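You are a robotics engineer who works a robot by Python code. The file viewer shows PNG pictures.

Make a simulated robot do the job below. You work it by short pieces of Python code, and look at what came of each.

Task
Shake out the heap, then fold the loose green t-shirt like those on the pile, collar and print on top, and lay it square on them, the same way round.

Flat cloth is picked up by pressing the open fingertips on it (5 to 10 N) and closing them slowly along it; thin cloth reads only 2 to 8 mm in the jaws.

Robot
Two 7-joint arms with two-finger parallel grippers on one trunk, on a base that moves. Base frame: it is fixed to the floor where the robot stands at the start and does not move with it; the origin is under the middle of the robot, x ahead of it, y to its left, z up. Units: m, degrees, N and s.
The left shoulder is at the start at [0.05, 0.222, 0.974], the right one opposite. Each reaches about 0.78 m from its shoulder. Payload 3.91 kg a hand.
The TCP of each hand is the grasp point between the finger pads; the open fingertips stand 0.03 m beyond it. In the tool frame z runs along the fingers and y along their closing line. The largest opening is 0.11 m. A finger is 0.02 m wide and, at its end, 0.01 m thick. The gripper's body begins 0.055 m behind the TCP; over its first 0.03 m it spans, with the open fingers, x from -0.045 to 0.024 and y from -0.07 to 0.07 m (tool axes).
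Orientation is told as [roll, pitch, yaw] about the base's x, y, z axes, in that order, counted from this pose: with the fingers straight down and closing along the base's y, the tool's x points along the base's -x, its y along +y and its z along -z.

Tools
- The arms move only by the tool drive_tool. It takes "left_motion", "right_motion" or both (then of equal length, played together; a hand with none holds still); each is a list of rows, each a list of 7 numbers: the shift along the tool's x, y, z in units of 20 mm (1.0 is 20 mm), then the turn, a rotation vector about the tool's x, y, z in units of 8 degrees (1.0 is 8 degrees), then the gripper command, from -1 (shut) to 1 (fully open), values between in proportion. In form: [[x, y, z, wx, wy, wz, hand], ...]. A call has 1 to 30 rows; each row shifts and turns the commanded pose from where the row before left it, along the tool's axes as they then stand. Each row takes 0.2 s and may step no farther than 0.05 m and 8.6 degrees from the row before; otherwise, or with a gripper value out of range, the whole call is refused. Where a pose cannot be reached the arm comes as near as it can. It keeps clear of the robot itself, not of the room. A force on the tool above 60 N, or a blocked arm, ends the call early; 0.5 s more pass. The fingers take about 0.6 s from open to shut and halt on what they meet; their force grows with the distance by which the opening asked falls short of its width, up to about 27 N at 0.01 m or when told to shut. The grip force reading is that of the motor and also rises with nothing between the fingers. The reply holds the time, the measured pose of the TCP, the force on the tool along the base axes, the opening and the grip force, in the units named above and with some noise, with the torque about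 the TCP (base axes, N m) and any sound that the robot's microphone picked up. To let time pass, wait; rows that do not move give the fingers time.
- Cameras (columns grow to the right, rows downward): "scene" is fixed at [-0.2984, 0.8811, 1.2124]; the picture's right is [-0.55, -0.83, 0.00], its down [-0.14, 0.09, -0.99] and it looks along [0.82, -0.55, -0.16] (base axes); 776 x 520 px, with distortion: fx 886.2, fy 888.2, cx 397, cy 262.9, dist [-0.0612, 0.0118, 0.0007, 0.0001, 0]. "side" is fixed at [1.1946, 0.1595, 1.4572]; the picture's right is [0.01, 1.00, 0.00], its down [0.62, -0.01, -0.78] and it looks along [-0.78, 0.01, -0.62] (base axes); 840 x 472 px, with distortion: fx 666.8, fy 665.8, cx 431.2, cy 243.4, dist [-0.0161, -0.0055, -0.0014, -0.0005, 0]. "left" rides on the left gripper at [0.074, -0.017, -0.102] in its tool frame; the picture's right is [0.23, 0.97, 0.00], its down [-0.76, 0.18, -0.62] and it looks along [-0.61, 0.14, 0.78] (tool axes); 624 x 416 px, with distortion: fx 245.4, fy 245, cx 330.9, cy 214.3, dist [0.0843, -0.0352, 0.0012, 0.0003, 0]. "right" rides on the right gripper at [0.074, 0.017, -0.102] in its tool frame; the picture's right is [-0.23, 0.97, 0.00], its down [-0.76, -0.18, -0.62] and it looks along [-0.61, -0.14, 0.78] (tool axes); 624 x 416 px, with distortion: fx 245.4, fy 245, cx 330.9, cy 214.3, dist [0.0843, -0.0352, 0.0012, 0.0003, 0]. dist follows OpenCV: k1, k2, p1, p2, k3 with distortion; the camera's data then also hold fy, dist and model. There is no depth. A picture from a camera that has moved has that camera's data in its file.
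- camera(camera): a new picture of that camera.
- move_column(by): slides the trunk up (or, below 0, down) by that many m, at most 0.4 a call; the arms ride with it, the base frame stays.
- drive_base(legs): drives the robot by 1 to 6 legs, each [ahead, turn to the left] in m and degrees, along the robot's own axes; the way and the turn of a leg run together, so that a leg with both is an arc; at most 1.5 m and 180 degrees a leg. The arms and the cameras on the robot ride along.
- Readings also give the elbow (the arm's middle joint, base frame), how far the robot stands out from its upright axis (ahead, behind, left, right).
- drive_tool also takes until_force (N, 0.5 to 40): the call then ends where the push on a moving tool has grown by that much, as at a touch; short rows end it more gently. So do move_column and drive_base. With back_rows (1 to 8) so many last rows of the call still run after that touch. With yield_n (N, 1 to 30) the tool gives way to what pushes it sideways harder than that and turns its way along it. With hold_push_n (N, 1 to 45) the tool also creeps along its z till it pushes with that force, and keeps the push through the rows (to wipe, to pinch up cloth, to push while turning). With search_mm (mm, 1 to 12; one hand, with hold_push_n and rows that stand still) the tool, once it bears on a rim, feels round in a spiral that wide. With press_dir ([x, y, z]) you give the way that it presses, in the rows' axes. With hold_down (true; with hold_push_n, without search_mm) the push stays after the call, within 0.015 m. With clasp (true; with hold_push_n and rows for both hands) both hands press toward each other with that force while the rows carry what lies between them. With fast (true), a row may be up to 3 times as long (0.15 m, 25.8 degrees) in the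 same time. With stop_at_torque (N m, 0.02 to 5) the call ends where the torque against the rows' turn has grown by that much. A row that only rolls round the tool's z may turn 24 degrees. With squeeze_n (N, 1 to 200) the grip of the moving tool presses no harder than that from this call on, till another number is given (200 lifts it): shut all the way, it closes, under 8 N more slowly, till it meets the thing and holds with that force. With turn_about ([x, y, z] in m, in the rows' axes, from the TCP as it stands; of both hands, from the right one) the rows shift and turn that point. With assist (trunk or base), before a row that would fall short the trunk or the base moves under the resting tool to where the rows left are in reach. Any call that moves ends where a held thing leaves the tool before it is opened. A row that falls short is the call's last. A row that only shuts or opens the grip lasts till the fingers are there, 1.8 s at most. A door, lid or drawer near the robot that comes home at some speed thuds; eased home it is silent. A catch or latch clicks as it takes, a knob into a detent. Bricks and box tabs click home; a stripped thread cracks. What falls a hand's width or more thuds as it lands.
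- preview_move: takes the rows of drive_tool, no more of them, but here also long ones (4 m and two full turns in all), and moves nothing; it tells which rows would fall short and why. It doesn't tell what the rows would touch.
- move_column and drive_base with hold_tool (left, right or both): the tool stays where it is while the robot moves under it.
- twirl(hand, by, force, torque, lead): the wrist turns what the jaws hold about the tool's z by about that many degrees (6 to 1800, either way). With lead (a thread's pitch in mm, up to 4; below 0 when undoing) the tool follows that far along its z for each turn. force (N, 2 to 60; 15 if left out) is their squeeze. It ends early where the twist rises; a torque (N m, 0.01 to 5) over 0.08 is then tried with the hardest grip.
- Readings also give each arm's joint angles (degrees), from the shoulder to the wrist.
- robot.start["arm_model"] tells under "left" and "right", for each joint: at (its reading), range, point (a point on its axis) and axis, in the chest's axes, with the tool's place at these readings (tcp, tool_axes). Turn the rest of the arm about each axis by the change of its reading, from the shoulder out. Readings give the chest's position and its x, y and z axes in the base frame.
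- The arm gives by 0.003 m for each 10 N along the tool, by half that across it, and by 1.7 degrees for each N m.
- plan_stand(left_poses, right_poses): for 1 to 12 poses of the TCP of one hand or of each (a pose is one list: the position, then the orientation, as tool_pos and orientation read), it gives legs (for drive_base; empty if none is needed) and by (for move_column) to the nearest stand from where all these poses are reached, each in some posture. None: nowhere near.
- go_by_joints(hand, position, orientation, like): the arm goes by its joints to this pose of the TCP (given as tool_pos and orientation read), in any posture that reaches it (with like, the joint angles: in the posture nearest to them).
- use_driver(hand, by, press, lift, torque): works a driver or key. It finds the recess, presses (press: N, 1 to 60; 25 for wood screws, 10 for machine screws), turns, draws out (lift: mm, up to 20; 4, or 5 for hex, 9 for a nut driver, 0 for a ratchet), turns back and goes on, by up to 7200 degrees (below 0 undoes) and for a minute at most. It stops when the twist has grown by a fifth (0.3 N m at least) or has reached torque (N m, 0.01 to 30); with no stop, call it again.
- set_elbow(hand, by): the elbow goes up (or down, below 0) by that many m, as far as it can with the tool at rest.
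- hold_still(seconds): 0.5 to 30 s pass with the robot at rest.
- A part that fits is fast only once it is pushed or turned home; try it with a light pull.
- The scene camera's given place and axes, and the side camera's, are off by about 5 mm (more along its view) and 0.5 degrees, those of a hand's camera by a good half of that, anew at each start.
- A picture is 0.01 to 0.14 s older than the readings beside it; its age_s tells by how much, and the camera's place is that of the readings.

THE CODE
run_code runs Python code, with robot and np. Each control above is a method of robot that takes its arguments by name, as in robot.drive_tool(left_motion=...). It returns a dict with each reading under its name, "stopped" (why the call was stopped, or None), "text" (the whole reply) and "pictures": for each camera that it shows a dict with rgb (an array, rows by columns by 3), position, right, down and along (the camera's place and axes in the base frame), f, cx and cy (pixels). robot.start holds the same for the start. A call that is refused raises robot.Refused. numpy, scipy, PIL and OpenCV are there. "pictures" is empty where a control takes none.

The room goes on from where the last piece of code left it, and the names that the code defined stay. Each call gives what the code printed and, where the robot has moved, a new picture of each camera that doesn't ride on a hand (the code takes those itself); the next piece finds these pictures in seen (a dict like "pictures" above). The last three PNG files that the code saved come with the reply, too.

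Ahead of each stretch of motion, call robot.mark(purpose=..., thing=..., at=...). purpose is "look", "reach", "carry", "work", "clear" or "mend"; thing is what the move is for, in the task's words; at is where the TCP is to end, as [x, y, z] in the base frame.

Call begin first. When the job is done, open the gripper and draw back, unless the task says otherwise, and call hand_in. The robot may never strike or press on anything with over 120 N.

Request:
begin()

```text
The code runs in /workdir/runs/start0.
time: 0.0
left_tool_pos: [0.3837, 0.3443, 1.1141]
left_orientation: [0.0, 0.0, 0.1]
left_ft_force: [0.0, 0.0, 0.0]
left_wrist_torque: [0.0, 0.0, 0.0]
left_finger_gap: 0.11
left_grip_force: 0.0
left_joint angles: [-15.1, 138.5, 37.0, 76.4, 134.7, -109.9, 17.5]
left_elbow: [0.126, 0.41, 1.193]
right_tool_pos: [0.3964, -0.0762, 1.1066]
right_orientation: [0.0, 0.0, 0.0]
right_ft_force: [0.0, 0.0, 0.0]
right_wrist_torque: [0.0, 0.0, 0.0]
right_finger_gap: 0.11
right_grip_force: 0.0
right_joint angles: [153.2, 12.5, -124.4, 72.7, -29.2, 99.6, -134.3]
right_elbow: [0.193, -0.27, 1.231]
trunk travel left (down, up): [-0.216, 0.267]
robot x, y, heading: [-0.0004, 0.0044, -0.3]
stands out: [0.44, 0.29, 0.48, 0.34]
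chest position: [0.0, -0.0, 0.9738]
chest axes: [[1.0, 0.0, 0.0], [0.0, 1.0, 0.0], [0.0, 0.0, 1.0]]
at 0 s; pictures: scene, side
```

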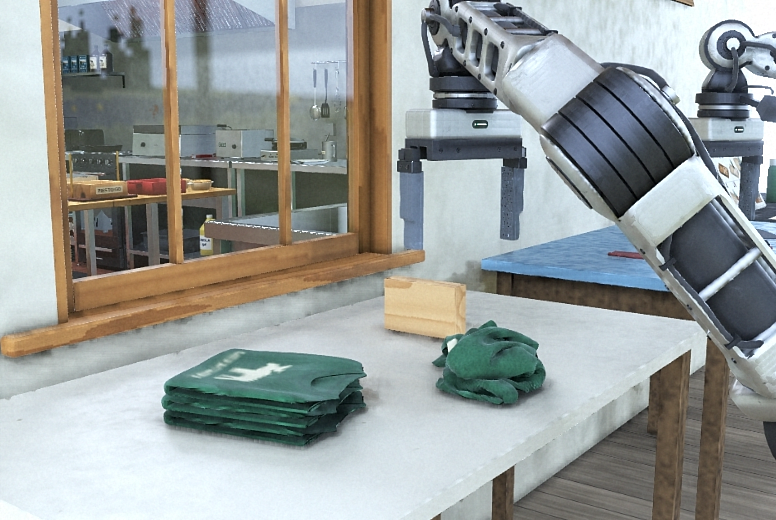

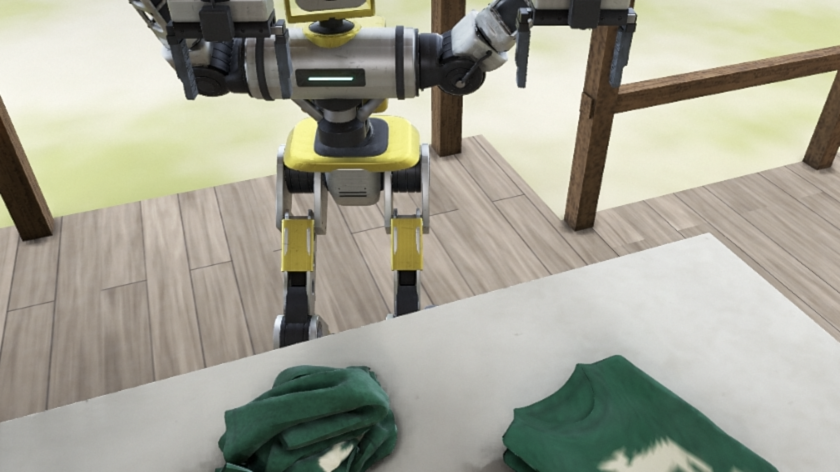

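```python
from PIL import Image
import json
print(robot.start.keys())
print(robot.start['arm_model'])
pics={}
for c in ['left','right','scene','side']:
    r=robot.camera(camera=c)
    p=r['pictures'][c]; pics[c]=p
    print(c,{k:v for k,v in p.items() if k!='rgb'})
def save(p,name,s=2):
    im=Image.fromarray(p['rgb']); im=im.resize((int(im.width*s),int(im.height*s)),Image.LANCZOS); im.save(name)
save(pics['left'],'l.png');save(pics['right'],'r.png');save(pics['scene'],'s.png')
```

```text
dict_keys(['stopped', 'text', 'time', 'left_tool_pos', 'left_orientation', 'left_ft_force', 'left_wrist_torque', 'left_finger_gap', 'left_grip_force', 'left_joint angles', 'left_elbow', 'right_tool_pos', 'right_orientation', 'right_ft_force', 'right_wrist_torque', 'right_finger_gap', 'right_grip_force', 'right_joint angles', 'right_elbow', 'trunk travel left (down, up)', 'robot x, y, heading', 'stands out', 'chest position', 'chest axes', 'pictures', 'arm_model'])
{'left': {'at': [-15.12, 138.5, 36.97, 76.38, 134.7, -109.94, 17.53], 'range': [[-66.0, 170.0], [-23.0, 147.0], [-147.0, 147.0], [2.0, 144.0], [-164.0, 164.0], [-115.0, 115.0], [-172.0, 172.0]], 'point': [[0.05, 0.1578, 0.0], [0.05, 0.2222, 0.0], [0.0674, 0.2814, 0.0646], [0.1257, 0.4104, 0.2187], [0.208, 0.3994, 0.2634], [0.3836, 0.3443, 0.3303], [0.3836, 0.3443, 0.2753]], 'axis': [[0.0, -1.0, 0.0], [0.9654, 0.0, -0.2609], [-0.1954, -0.6626, -0.723], [0.4424, 0.5984, -0.6679], [-0.8967, 0.2818, -0.3415], [-0.2997, -0.954, -0.0002], [-0.0005, -0.0001, 1.0]], 'slides': [False, False, False, False, False, False, False], 'tcp': [0.3837, 0.3443, 0.1403], 'tool_axes': [[-1.0, -0.0016, -0.0005], [-0.0016, 1.0, 0.0001], [0.0005, 0.0001, -1.0]]}, 'right': {'at': [153.16, 12.48, -124.4, 72.7, -29.21, 99.6, -134.31], 'range': [[-66.0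, 170.0], [-23.0, 147.0], [-147.0, 147.0], [2.0, 144.0], [-164.0, 164.0], [-115.0, 115.0], [-172.0, 172.0]], 'point': [[0.05, -0.1578, 0.0], [0.05, -0.2222, 0.0], [0.0894, -0.2415, 0.0778], [0.1929, -0.2704, 0.2574], [0.2613, -0.2144, 0.29], [0.3963, -0.0763, 0.3228], [0.3963, -0.0763, 0.2678]], 'axis': [[0.0, -1.0, 0.0], [0.8923, 0.0, -0.4515], [0.4408, -0.2161, 0.8712], [-0.6811, 0.5516, 0.4814], [0.6892, 0.7049, 0.1674], [-0.7151, 0.699, 0.0004], [0.0002, 0.0008, -1.0]], 'slides': [False, False, False, False, False, False, False], 'tcp': [0.3964, -0.0762, 0.1328], 'tool_axes': [[-1.0, 0.0007, -0.0002], [0.0007, 1.0, 0.0008], [0.0002, 0.0008, -1.0]]}}
left {'position': array([0.3098, 0.3273, 1.2167]), 'right': array([-2.291e-01,  9.734e-01,  1.000e-04]), 'down': array([0.7608, 0.1789, 0.6239]), 'along': array([ 0.6073,  0.143 , -0.7816]), 'f': 245.4, 'cx': 330.9, 'cy': 214.3, 'fy': 245.0, 'dist': array([ 0.0843, -0.0352,  0.0012,  0.0003,  0.    ]), 'model': 'radial', 'age_s': 0.051}
right {'position': array([ 0.3221, -0.059 ,  1.2082]), 'right': array([0.2273, 0.9738, 0.001 ]), 'down': array([ 0.7614, -0.1784,  0.6233]), 'along': array([ 0.6071, -0.1409, -0.782 ]), 'f': 245.4, 'cx': 330.9, 'cy': 214.3, 'fy': 245.0, 'dist': array([ 0.0843, -0.0352,  0.0012,  0.0003,  0.    ]), 'model': 'radial', 'age_s': 0.048}
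scene {'position': array([-0.2984,  0.8811,  1.2124]), 'right': array([-0.5536, -0.8328,  0.    ]), 'down': array([-0.1364,  0.0907, -0.9865]), 'along': array([ 0.8216, -0.5461, -0.1638]), 'f': 886.2, 'cx': 397.0, 'cy': 262.9, 'fy': 888.2, 'dist': array([-0.0612,  0.0118,  0.0007,  0.0001,  0.    ]), 'model': 'radial', 'age_s': 0.024}
side {'position': array([1.1946, 0.1595, 1.4572]), 'right': array([0.0143, 0.9999, 0.    ]), 'down': array([ 0.6211, -0.0089, -0.7837]), 'along': array([-0.7836,  0.0112, -0.6212]), 'f': 666.8, 'cx': 431.2, 'cy': 243.4, 'fy': 665.8, 'dist': array([-0.0161, -0.0055, -0.0014, -0.0005,  0.    ]), 'model': 'radial', 'age_s': 0.039}
at 0 s; pictures: l.png, r.png, s.png
```

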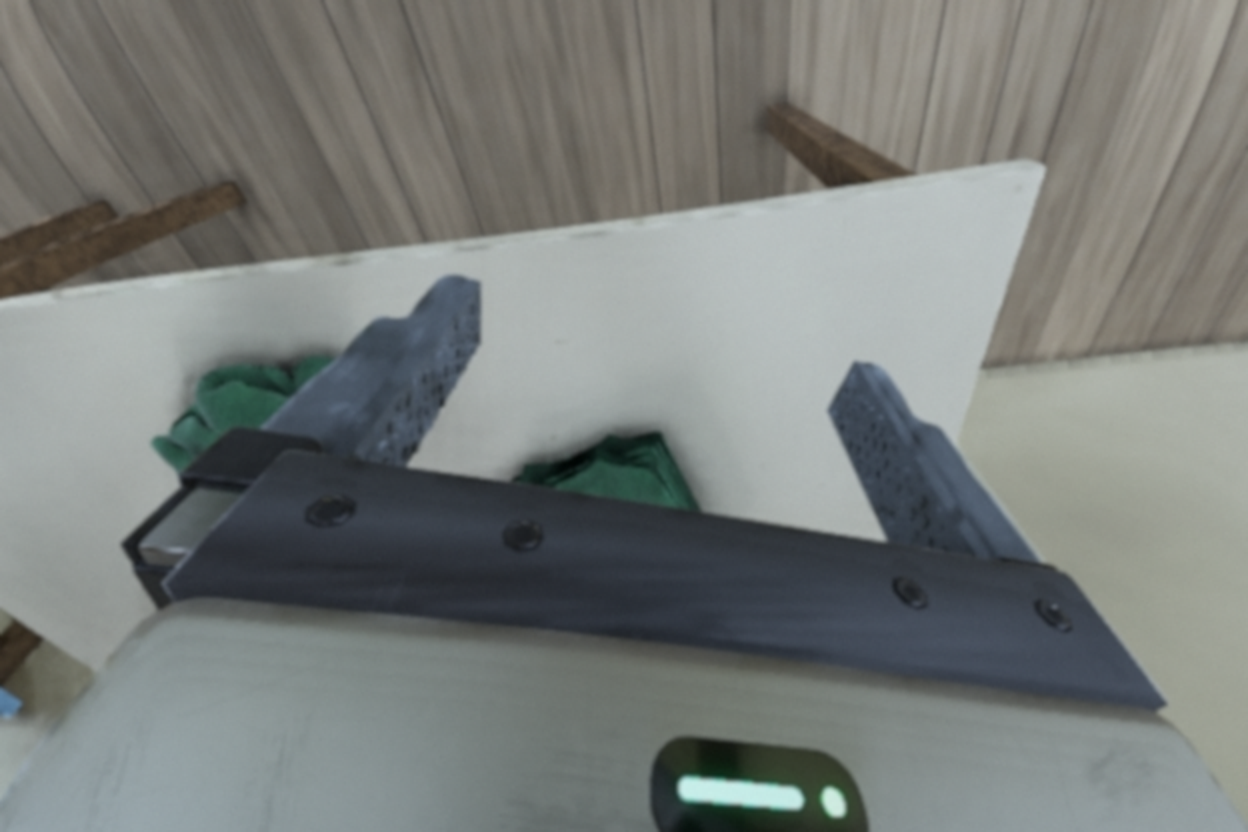

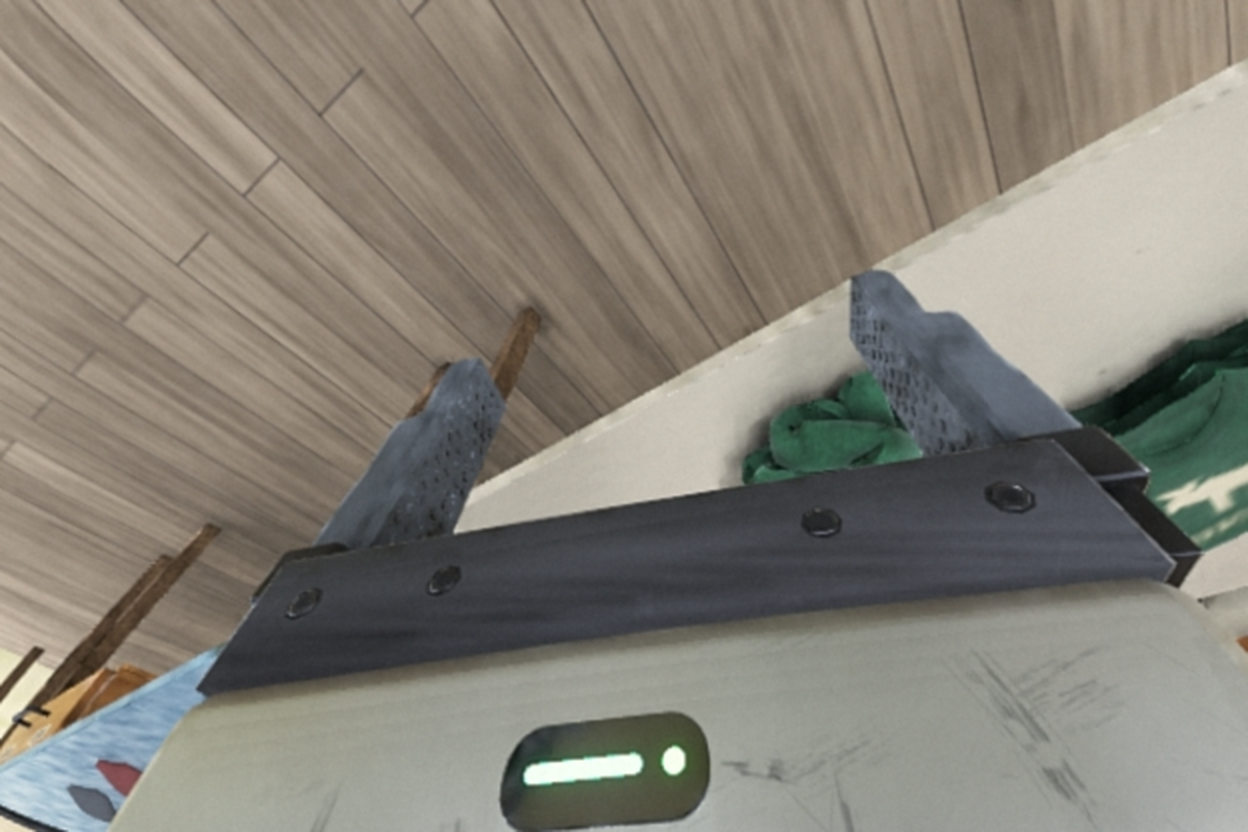

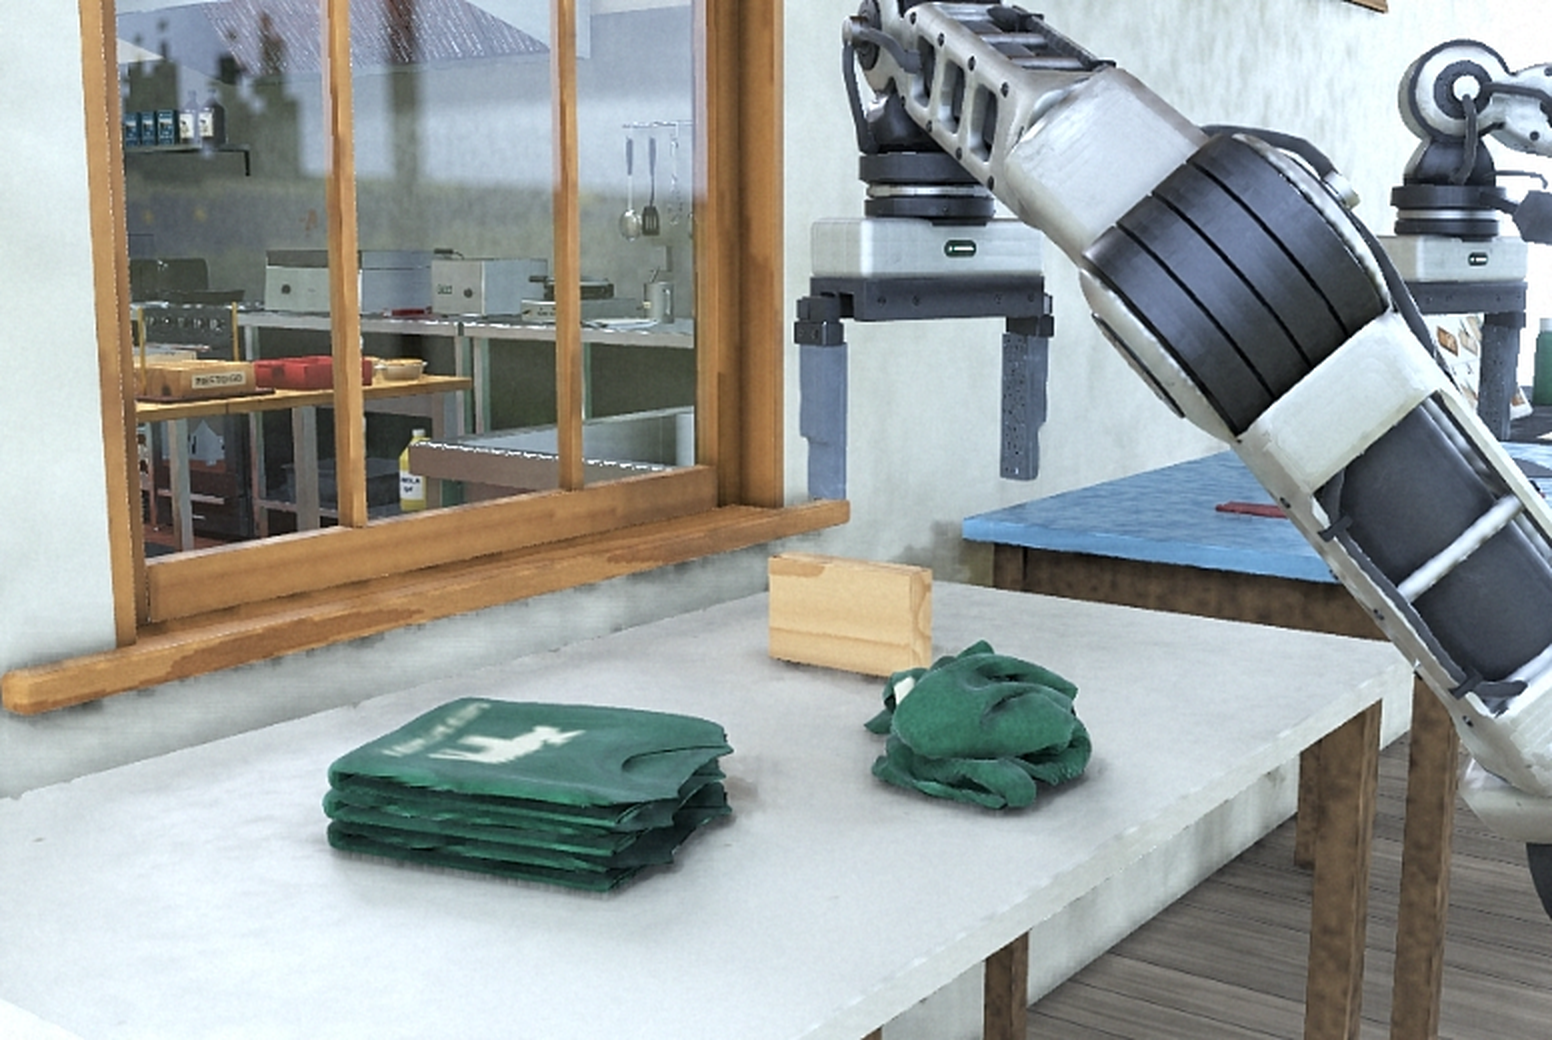

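```python
import cv2
from scipy.spatial.transform import Rotation as Rot
def KD(p): return np.array([[p['f'],0,p['cx']],[0,p.get('fy',p['f']),p['cy']],[0,0,1.]]), np.array(p.get('dist',np.zeros(5)),float)
def Rc(p): return np.array([p['right'],p['down'],p['along']],float)
def ray(p,u,v):
    K,D=KD(p); x=cv2.undistortPointsIter(np.array([[[u,v]]],float),K,D,None,None,(3,100,1e-9))[0,0]
    d=Rc(p).T@np.array([x[0],x[1],1.]); return np.array(p['position'],float),d/np.linalg.norm(d)
def onz(p,u,v,z):
    o,d=ray(p,u,v); return o+d*(z-o[2])/d[2]
def proj(p,X):
    X=np.atleast_2d(np.array(X,float)); K,D=KD(p)
    c=(X-np.array(p['position']))@Rc(p).T
    return cv2.projectPoints(c,np.zeros(3),np.zeros(3),K,D)[0][:,0]
def tri(*obs):
    A=np.zeros((3,3));b=np.zeros(3);rs=[]
    for p,u,v in obs:
        o,d=ray(p,u,v);M=np.eye(3)-np.outer(d,d);A+=M;b+=M@o;rs.append((o,M))
    X=np.linalg.solve(A,b); return X,[round(float(np.linalg.norm(M@(X-o))),4) for o,M in rs]
np.set_printoptions(precision=4,suppress=True)
S,D_,L,R_=pics['scene'],pics['side'],pics['left'],pics['right']
print('corner',tri((D_,710,234),(L,522,82)))
print('pile corner near-left top',tri((D_,619,355),(S,307,403),(L,331,217)))
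print('pile corner right top',tri((D_,502,438),(S,364,364)))
def crop(p,box,name,s=4):
    im=Image.fromarray(p['rgb']).crop(box); im=im.resize((int(im.width*s),int(im.height*s)),Image.BICUBIC); im.save(name)
crop(S,(140,320,400,470),'a.png',5);crop(D_,(480,330,800,472),'b.png',4);crop(D_,(190,340,420,472),'c.png',5)
```

```text
corner (array([0.3266, 0.634 , 0.7826]), [0.0015, 0.0015])
pile corner near-left top (array([0.6292, 0.3978, 0.8449]), [0.0125, 0.0203, 0.0188])
pile corner right top (array([0.7675, 0.2364, 0.856 ]), [0.0053, 0.0053])
at 0 s; pictures: a.png, b.png, c.png
```

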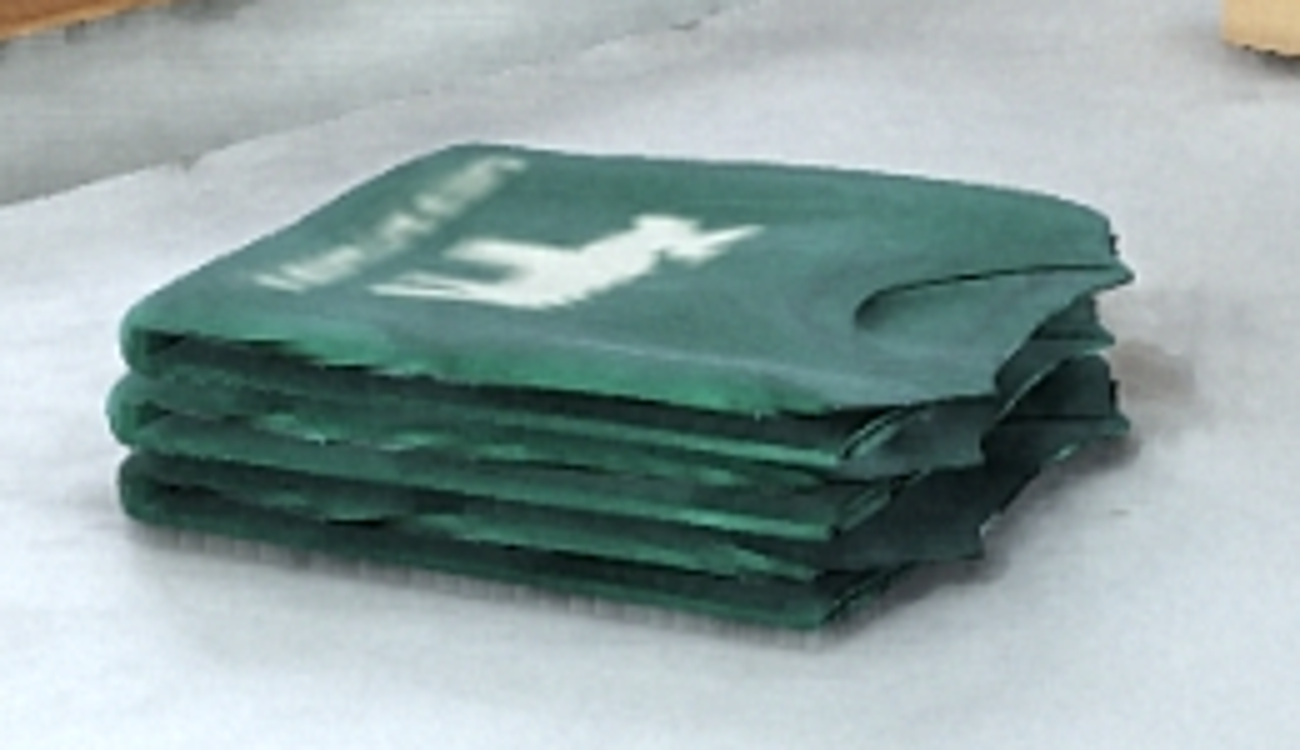

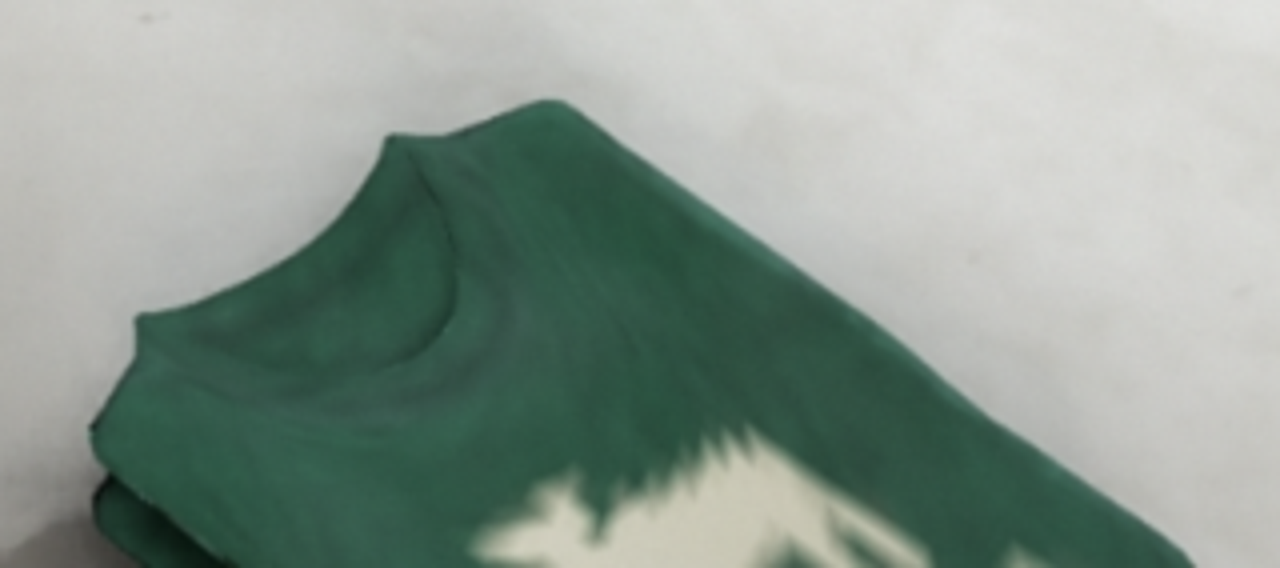

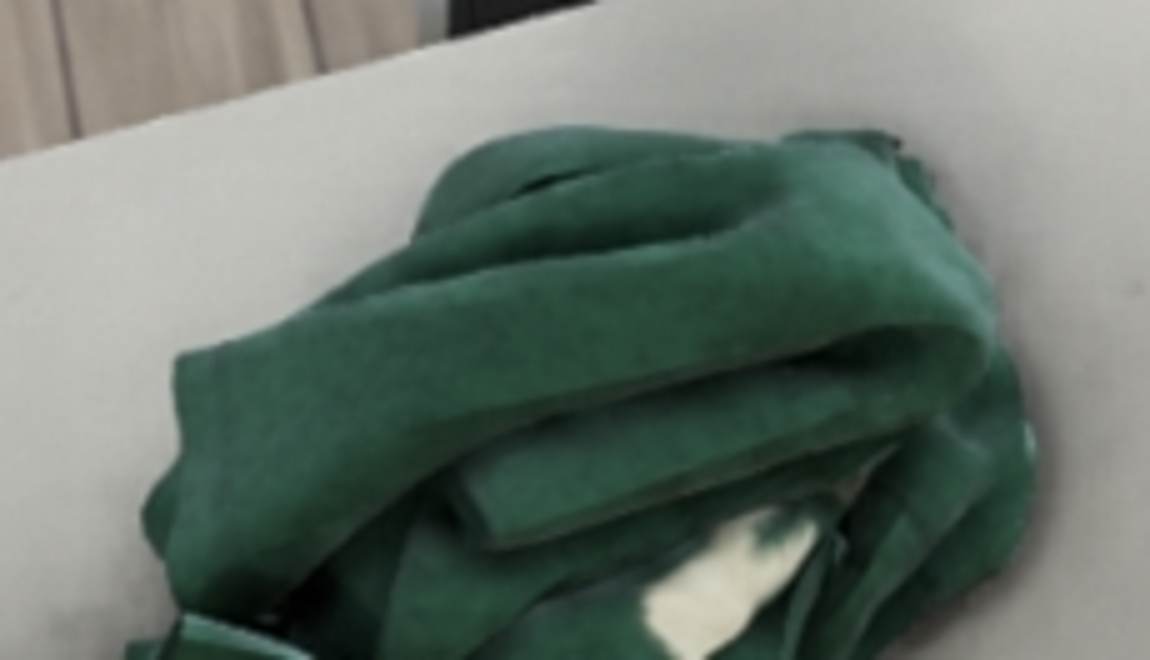

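```python
from PIL import ImageDraw
ZT=0.782
def ortho(p,z,xr=(0.2,1.4),yr=(-0.9,0.8),res=0.0015,grid=0.1):
    xs=np.arange(xr[1],xr[0],-res);ys=np.arange(yr[1],yr[0],-res)
    X,Y=np.meshgrid(xs,ys,indexing='ij');P=np.stack([X,Y,np.full_like(X,z)],-1).reshape(-1,3)
    c=(P-np.array(p['position']))@Rc(p).T
    K,D=KD(p);x=c[:,0]/c[:,2];y=c[:,1]/c[:,2];r2=x*x+y*y
    k=1+D[0]*r2+D[1]*r2**2
    u=K[0,0]*(x*k+2*D[2]*x*y+D[3]*(r2+2*x*x))+K[0,2];v=K[1,1]*(y*k+D[2]*(r2+2*y*y)+2*D[3]*x*y)+K[1,2]
    bad=(c[:,2]<0.01)|(r2>2.8);u[bad]=-9
    im=cv2.remap(p['rgb'],u.reshape(X.shape).astype('f4'),v.reshape(X.shape).astype('f4'),cv2.INTER_CUBIC)
    im=Image.fromarray(im)
    if grid:
        d=ImageDraw.Draw(im,'RGBA')
        for gx in np.arange(np.ceil(xr[0]/grid)*grid,xr[1],grid):
            r=(xr[1]-gx)/res;d.line([(0,r),(im.width,r)],fill=(255,0,0,90));d.text((2,r),'%.2f'%gx,fill=(255,255,0))
        for gy in np.arange(np.ceil(yr[0]/grid)*grid,yr[1],grid):
            cc=(yr[1]-gy)/res;d.line([(cc,0),(cc,im.height)],fill=(255,0,0,90));d.text((cc+2,2),'%.2f'%gy,fill=(255,255,0))
    return im
ortho(S,ZT).save('a.png');ortho(D_,ZT).save('b.png');ortho(S,0.85,(0.5,1.1),(0.05,0.7),0.0007,0.05).save('c.png')
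print(tri((D_,480+393/4,330+135/4),(S,140+995/5,320+395/5)))
print(tri((D_,480+140/4,330+316/4),(S,140+1130/5,320+272/5)))
for u,v in [(705,325),(468,291),(0,400),(410,519),(385,330),(461,340),(466,335)]: print((u,v),onz(S,u,v,ZT))
for u,v in [(0,422),(710,234),(839,342)]: print((u,v),onz(D_,u,v,ZT))
```

```text
(array([0.6616, 0.3387, 0.8511]), [0.0047, 0.0047])
(array([0.7286, 0.2558, 0.8535]), [0.0042, 0.0042])
(705, 325) [ 0.8425 -0.6532  0.782 ]
(468, 291) [ 1.4074 -0.4651  0.782 ]
(0, 400) [1.1251 0.673  0.782 ]
(410, 519) [0.4426 0.3716 0.782 ]
(385, 330) [ 1.1802 -0.0723  0.782 ]
(461, 340) [ 1.0296 -0.1513  0.782 ]
(466, 335) [ 1.0557 -0.184   0.782 ]
(0, 422) [ 0.6892 -0.3617  0.782 ]
(710, 234) [0.3247 0.6362 0.782 ]
(839, 342) [0.5715 0.7324 0.782 ]
at 0 s; pictures: a.png, b.png, c.png
```

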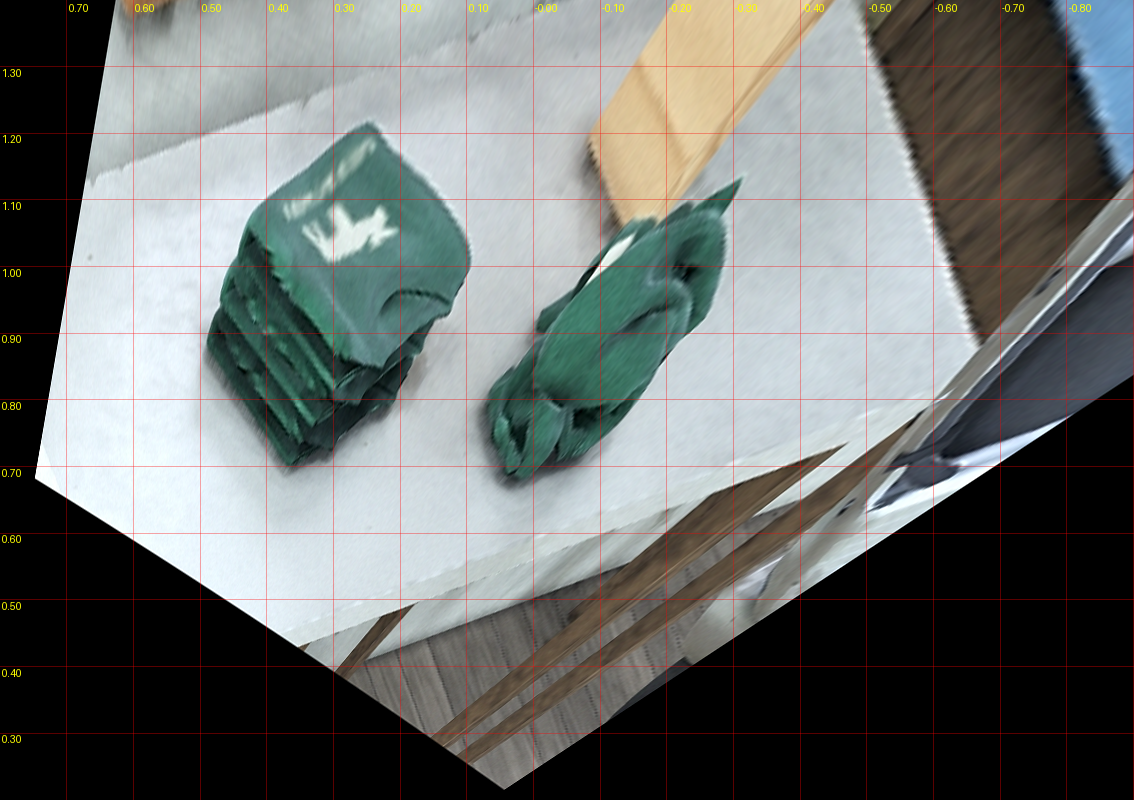

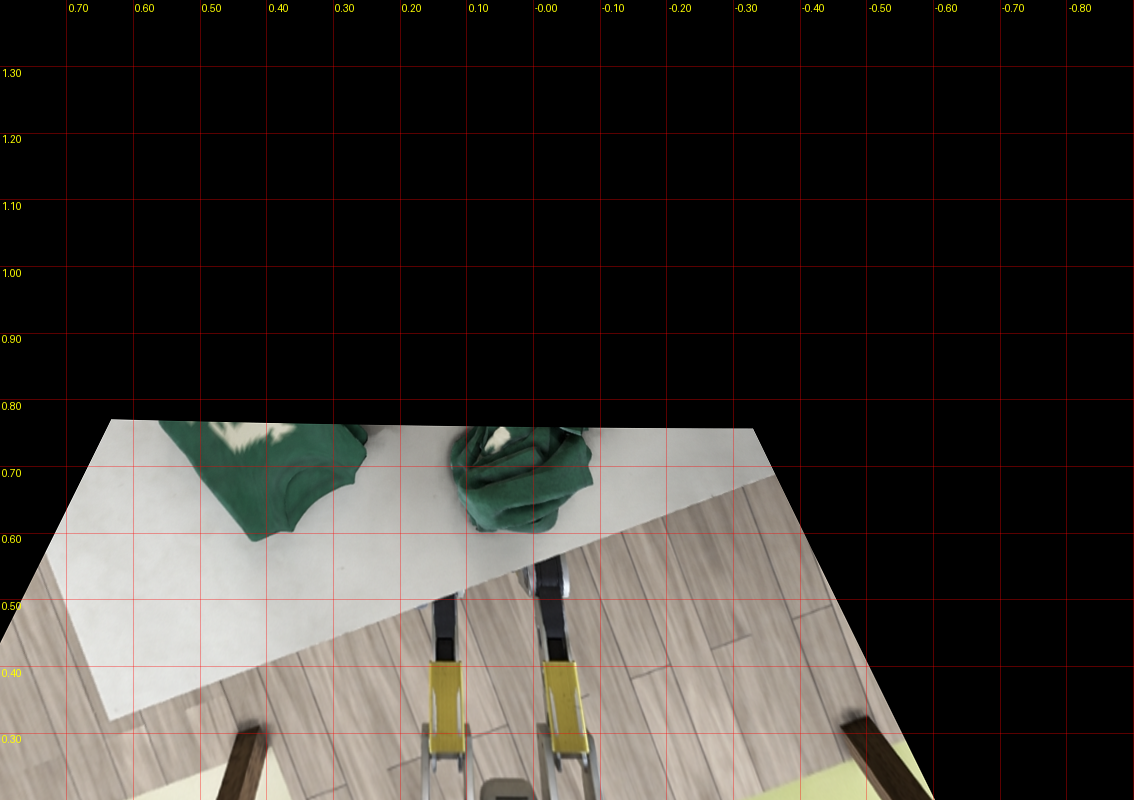

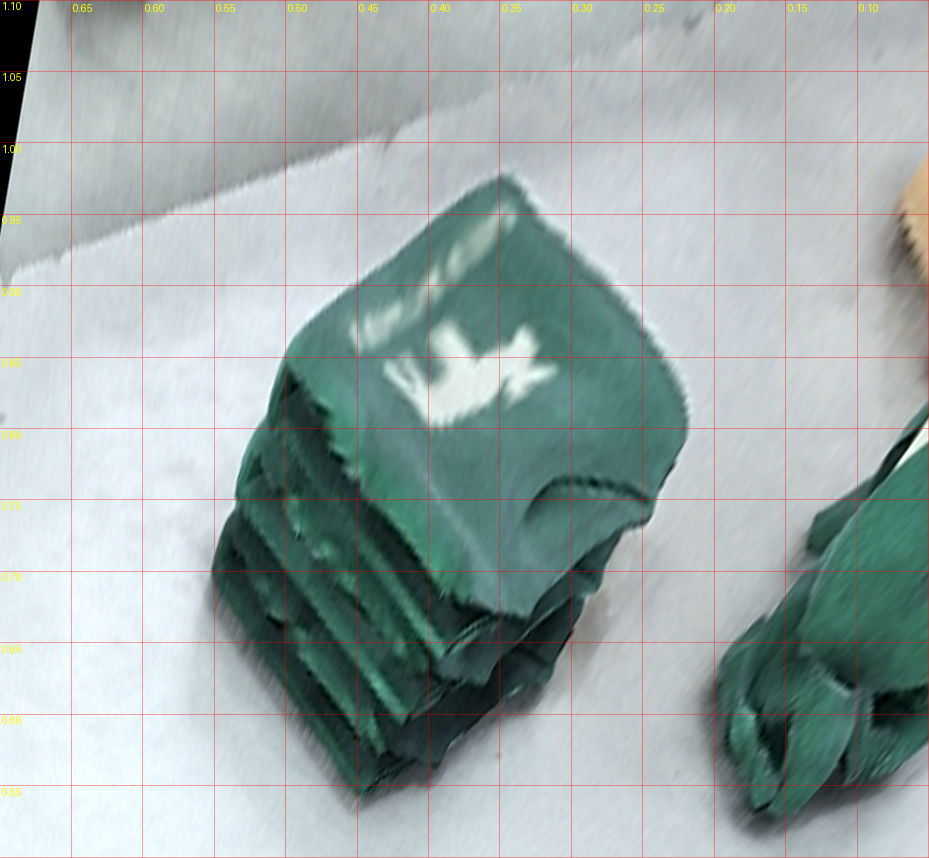

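```python
from scipy.optimize import fsolve
from scipy.spatial.transform import Slerp
TH=np.radians(20.1); U=np.array([np.cos(TH),np.sin(TH),0]); V=np.array([-np.sin(TH),np.cos(TH),0]); Z=np.array([0,0,1.])
def B(u,v,z): return u*U+v*V+z*Z
def T(X): X=np.asarray(X); return np.array([X@U,X@V,X@Z]).T
R0=np.diag([-1.,1,-1])
def o2R(o): return Rot.from_euler('xyz',o,degrees=True).as_matrix()@R0
def R2o(R): return Rot.from_matrix(R@R0).as_euler('xyz',degrees=True)
last=robot.start
def show(r):
    global last; last=r
    print('t',r['time'],'stopped',r['stopped'],'base',r['robot x, y, heading'],'chest z',r['chest position'][2])
    for h in ['left','right']:
        print(' ',h,'uvz',T(r[h+'_tool_pos']),'ori',r[h+'_orientation'],'F',r[h+'_ft_force'],'gap',r[h+'_finger_gap'],'gf',r[h+'_grip_force'],'q',r[h+'_joint angles'])
    return r
def arcs(legs,x=0,y=0,h=0):
    for a,t in legs:
        t=np.radians(t);c=a*np.sinc(t/2/np.pi);x+=c*np.cos(h+t/2);y+=c*np.sin(h+t/2);h+=t
    return x,y,np.degrees(h)
g=B(0.26,-0.29,0);print(g)
f=lambda p:np.array(arcs([[0.05,p[0]],[p[1],0],[0.05,20.4-p[0]]],0,0.004,np.radians(-0.3)))[:2]-g[:2]
p=fsolve(f,[-30,0.3]);legs=[[0.05,float(p[0])],[float(p[1]),0],[0.05,float(20.4-p[0])]];print(legs)
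robot.mark(purpose='reach',thing='heap (loose green t-shirt)',at=B(0.656,-0.366,1.25).tolist())
r=show(robot.move_column(by=0.14))
r=show(robot.drive_base(legs=legs));print(r['text'])
def cam(c): return robot.camera(camera=c)['pictures'][c]
pl,pr=cam('left'),cam('right');save(pl,'l.png');save(pr,'r.png')
```

```text
[ 0.3438 -0.183   0.    ]
[[0.05, -33.52528780498425], [0.2995836957876262, 0], [0.05, 53.92528780498425]]
t 2.3 stopped None base [-0.0004, 0.0044, -0.3] chest z 1.1133
  left uvz [0.4787 0.1914 1.2536] ori [0.0, 0.0, 0.1] F [1.2, -0.5, 0.0] gap 0.11 gf 0.1 q [-15.1, 138.5, 37.0, 76.3, 134.7, -110.0, 17.5]
  right uvz [ 0.3462 -0.2081  1.2459] ori [0.1, 0.0, -0.1] F [2.8, -0.8, 0.3] gap 0.11 gf 0.0 q [153.2, 12.5, -124.5, 72.7, -29.2, 99.6, -134.3]
t 8.5 stopped None base [0.3429, -0.183, 19.9] chest z 1.1133
  left uvz [0.6456 0.0497 1.254 ] ori [0.0, -0.1, 19.7] F [-0.5, 0.2, 0.8] gap 0.11 gf 0.1 q [-15.1, 138.5, 37.0, 76.4, 134.7, -110.0, 17.6]
  right uvz [ 0.655  -0.3705  1.2468] ori [0.0, 0.0, 19.6] F [-0.8, -0.7, 1.0] gap 0.11 gf 0.1 q [153.1, 12.5, -124.3, 72.5, -29.2, 99.7, -134.3]
time: 8.5
left_tool_pos: [0.5892, 0.2685, 1.254]
left_orientation: [0.0, -0.1, 19.7]
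left_ft_force: [-0.5, 0.2, 0.8]
left_wrist_torque: [-0.15, -0.05, 0.05]
left_finger_gap: 0.11
left_grip_force: 0.1
left_joint angles: [-15.1, 138.5, 37.0, 76.4, 134.7, -110.0, 17.6]
left_elbow: [0.324, 0.245, 1.332]
right_tool_pos: [0.7424, -0.1228, 1.2468]
right_orientation: [0.0, 0.0, 19.6]
right_ft_force: [-0.8, -0.7, 1.0]
right_wrist_torque: [0.23, -0.21, -0.17]
right_finger_gap: 0.11
right_grip_force: 0.1
right_joint angles: [153.1, 12.5, -124.3, 72.5, -29.2, 99.7, -134.3]
right_elbow: [0.616, -0.374, 1.371]
trunk travel left (down, up): [-0.355, 0.127]
robot x, y, heading: [0.3429, -0.183, 19.9]
stands out: [0.44, 0.29, 0.48, 0.34]
chest position: [0.3436, -0.1841, 1.1133]
chest axes: [[0.942, 0.3357, 0.0002], [-0.3357, 0.942, 0.0], [-0.0002, -0.0001, 1.0]]
at 8 s; pictures: scene, side, l.png, r.png
```

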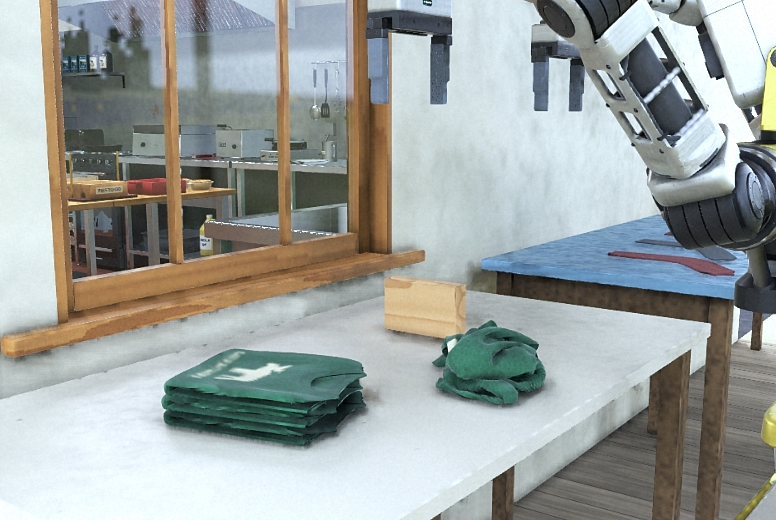

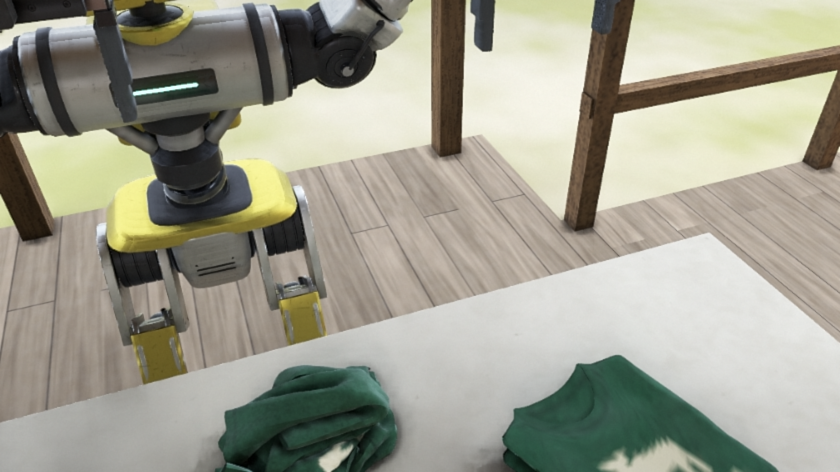

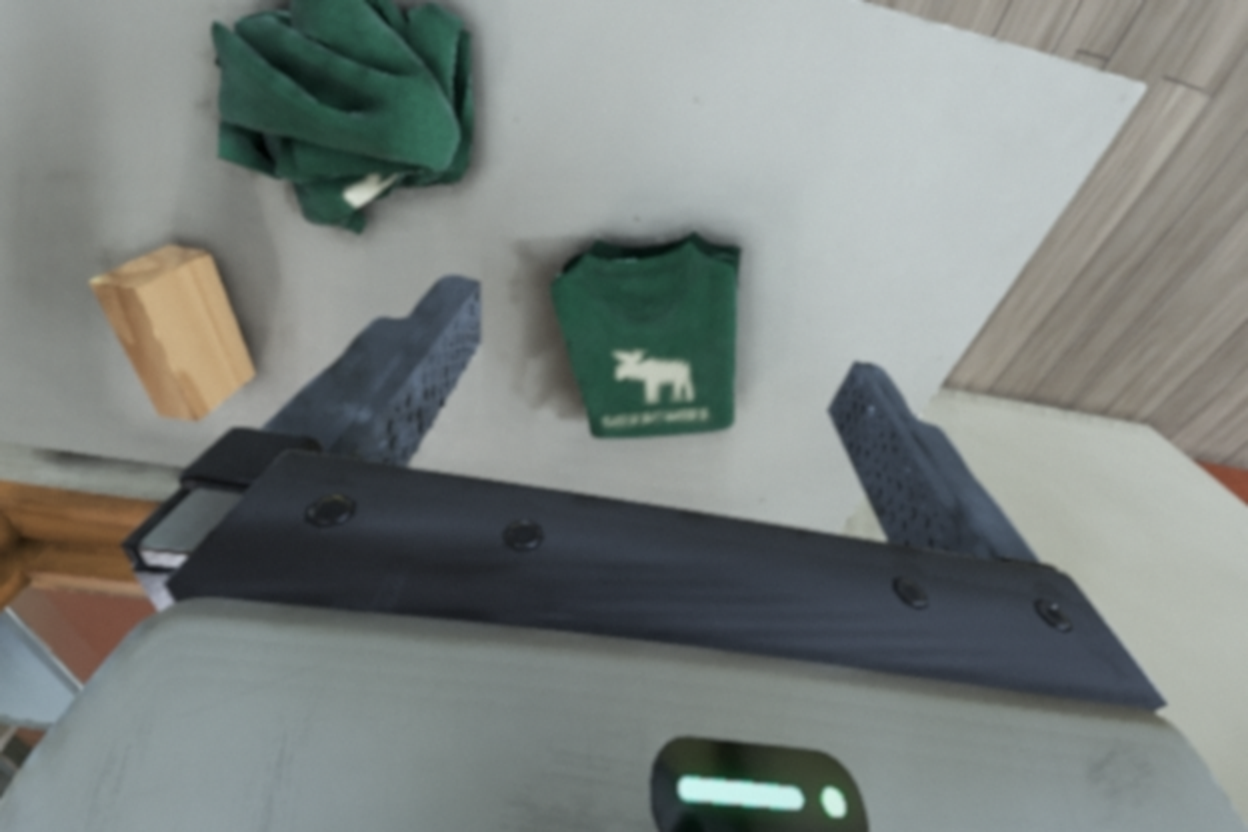

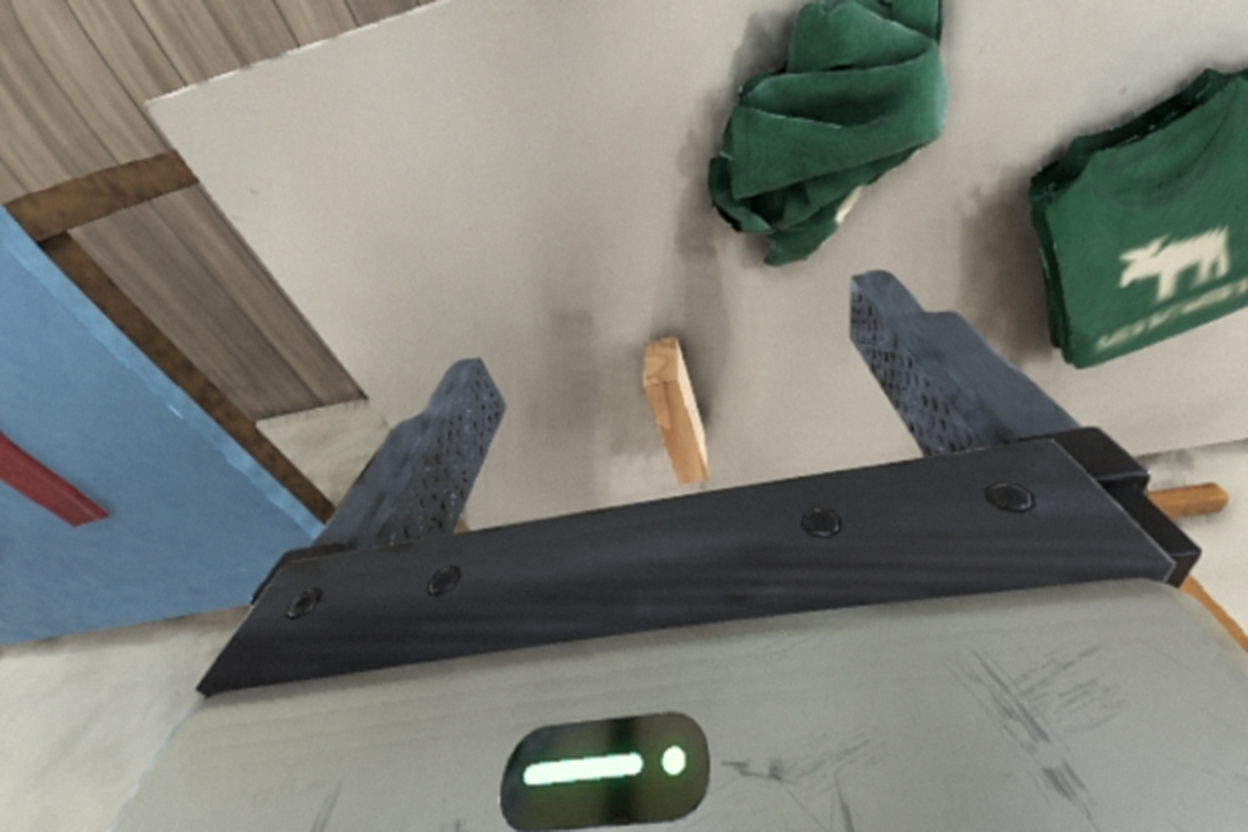

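```python
def tortho(p,z,ur=(0.45,1.3),vr=(-0.95,0.5),res=0.0012,grid=0.1):
    q=dict(p);M=np.array([U,V,Z])
    for k in ['position','right','down','along']: q[k]=M@np.array(p[k])
    return ortho(q,z,ur,vr,res,grid)
def avgcam(c,n=4):
    ps=[cam(c) for i in range(n)];p=dict(ps[-1]);p['rgb']=np.mean([q['rgb'] for q in ps],0).astype('u1');return p
pl,pr,ps,pd=[avgcam(c) for c in ['left','right','scene','side']]
pl0,pr0,ps0,pd0=pl,pr,ps,pd
tortho(pl,0.85,(0.55,1.15),(-0.55,0.3),0.0007,0.05).save('a.png')
tortho(pr,0.85,(0.55,1.15),(-0.55,0.3),0.0007,0.05).save('b.png')
crop(ps,(410,300,570,420),'c.png',8)
print(T(tri((pl,572,42),(pd,710,234))[0]))
print('block',T(tri((pl,45.5,141),(pr,322,173),(ps,466,285))[0]),T(onz(pr,339,169,ZT)),T(onz(pl,104,125,ZT)),T(onz(pl,127,187,ZT)))
print('right corner',T(onz(pr,73,51,ZT)))
```

```text
[0.5194 0.4878 0.7769]
block [ 0.8471 -0.4232  0.9066] [ 0.8802 -0.403   0.782 ] [ 0.881  -0.4181  0.782 ] [ 1.0479 -0.4143  0.782 ]
right corner [ 0.5255 -0.8341  0.782 ]
at 8 s; pictures: a.png, b.png, c.png
```

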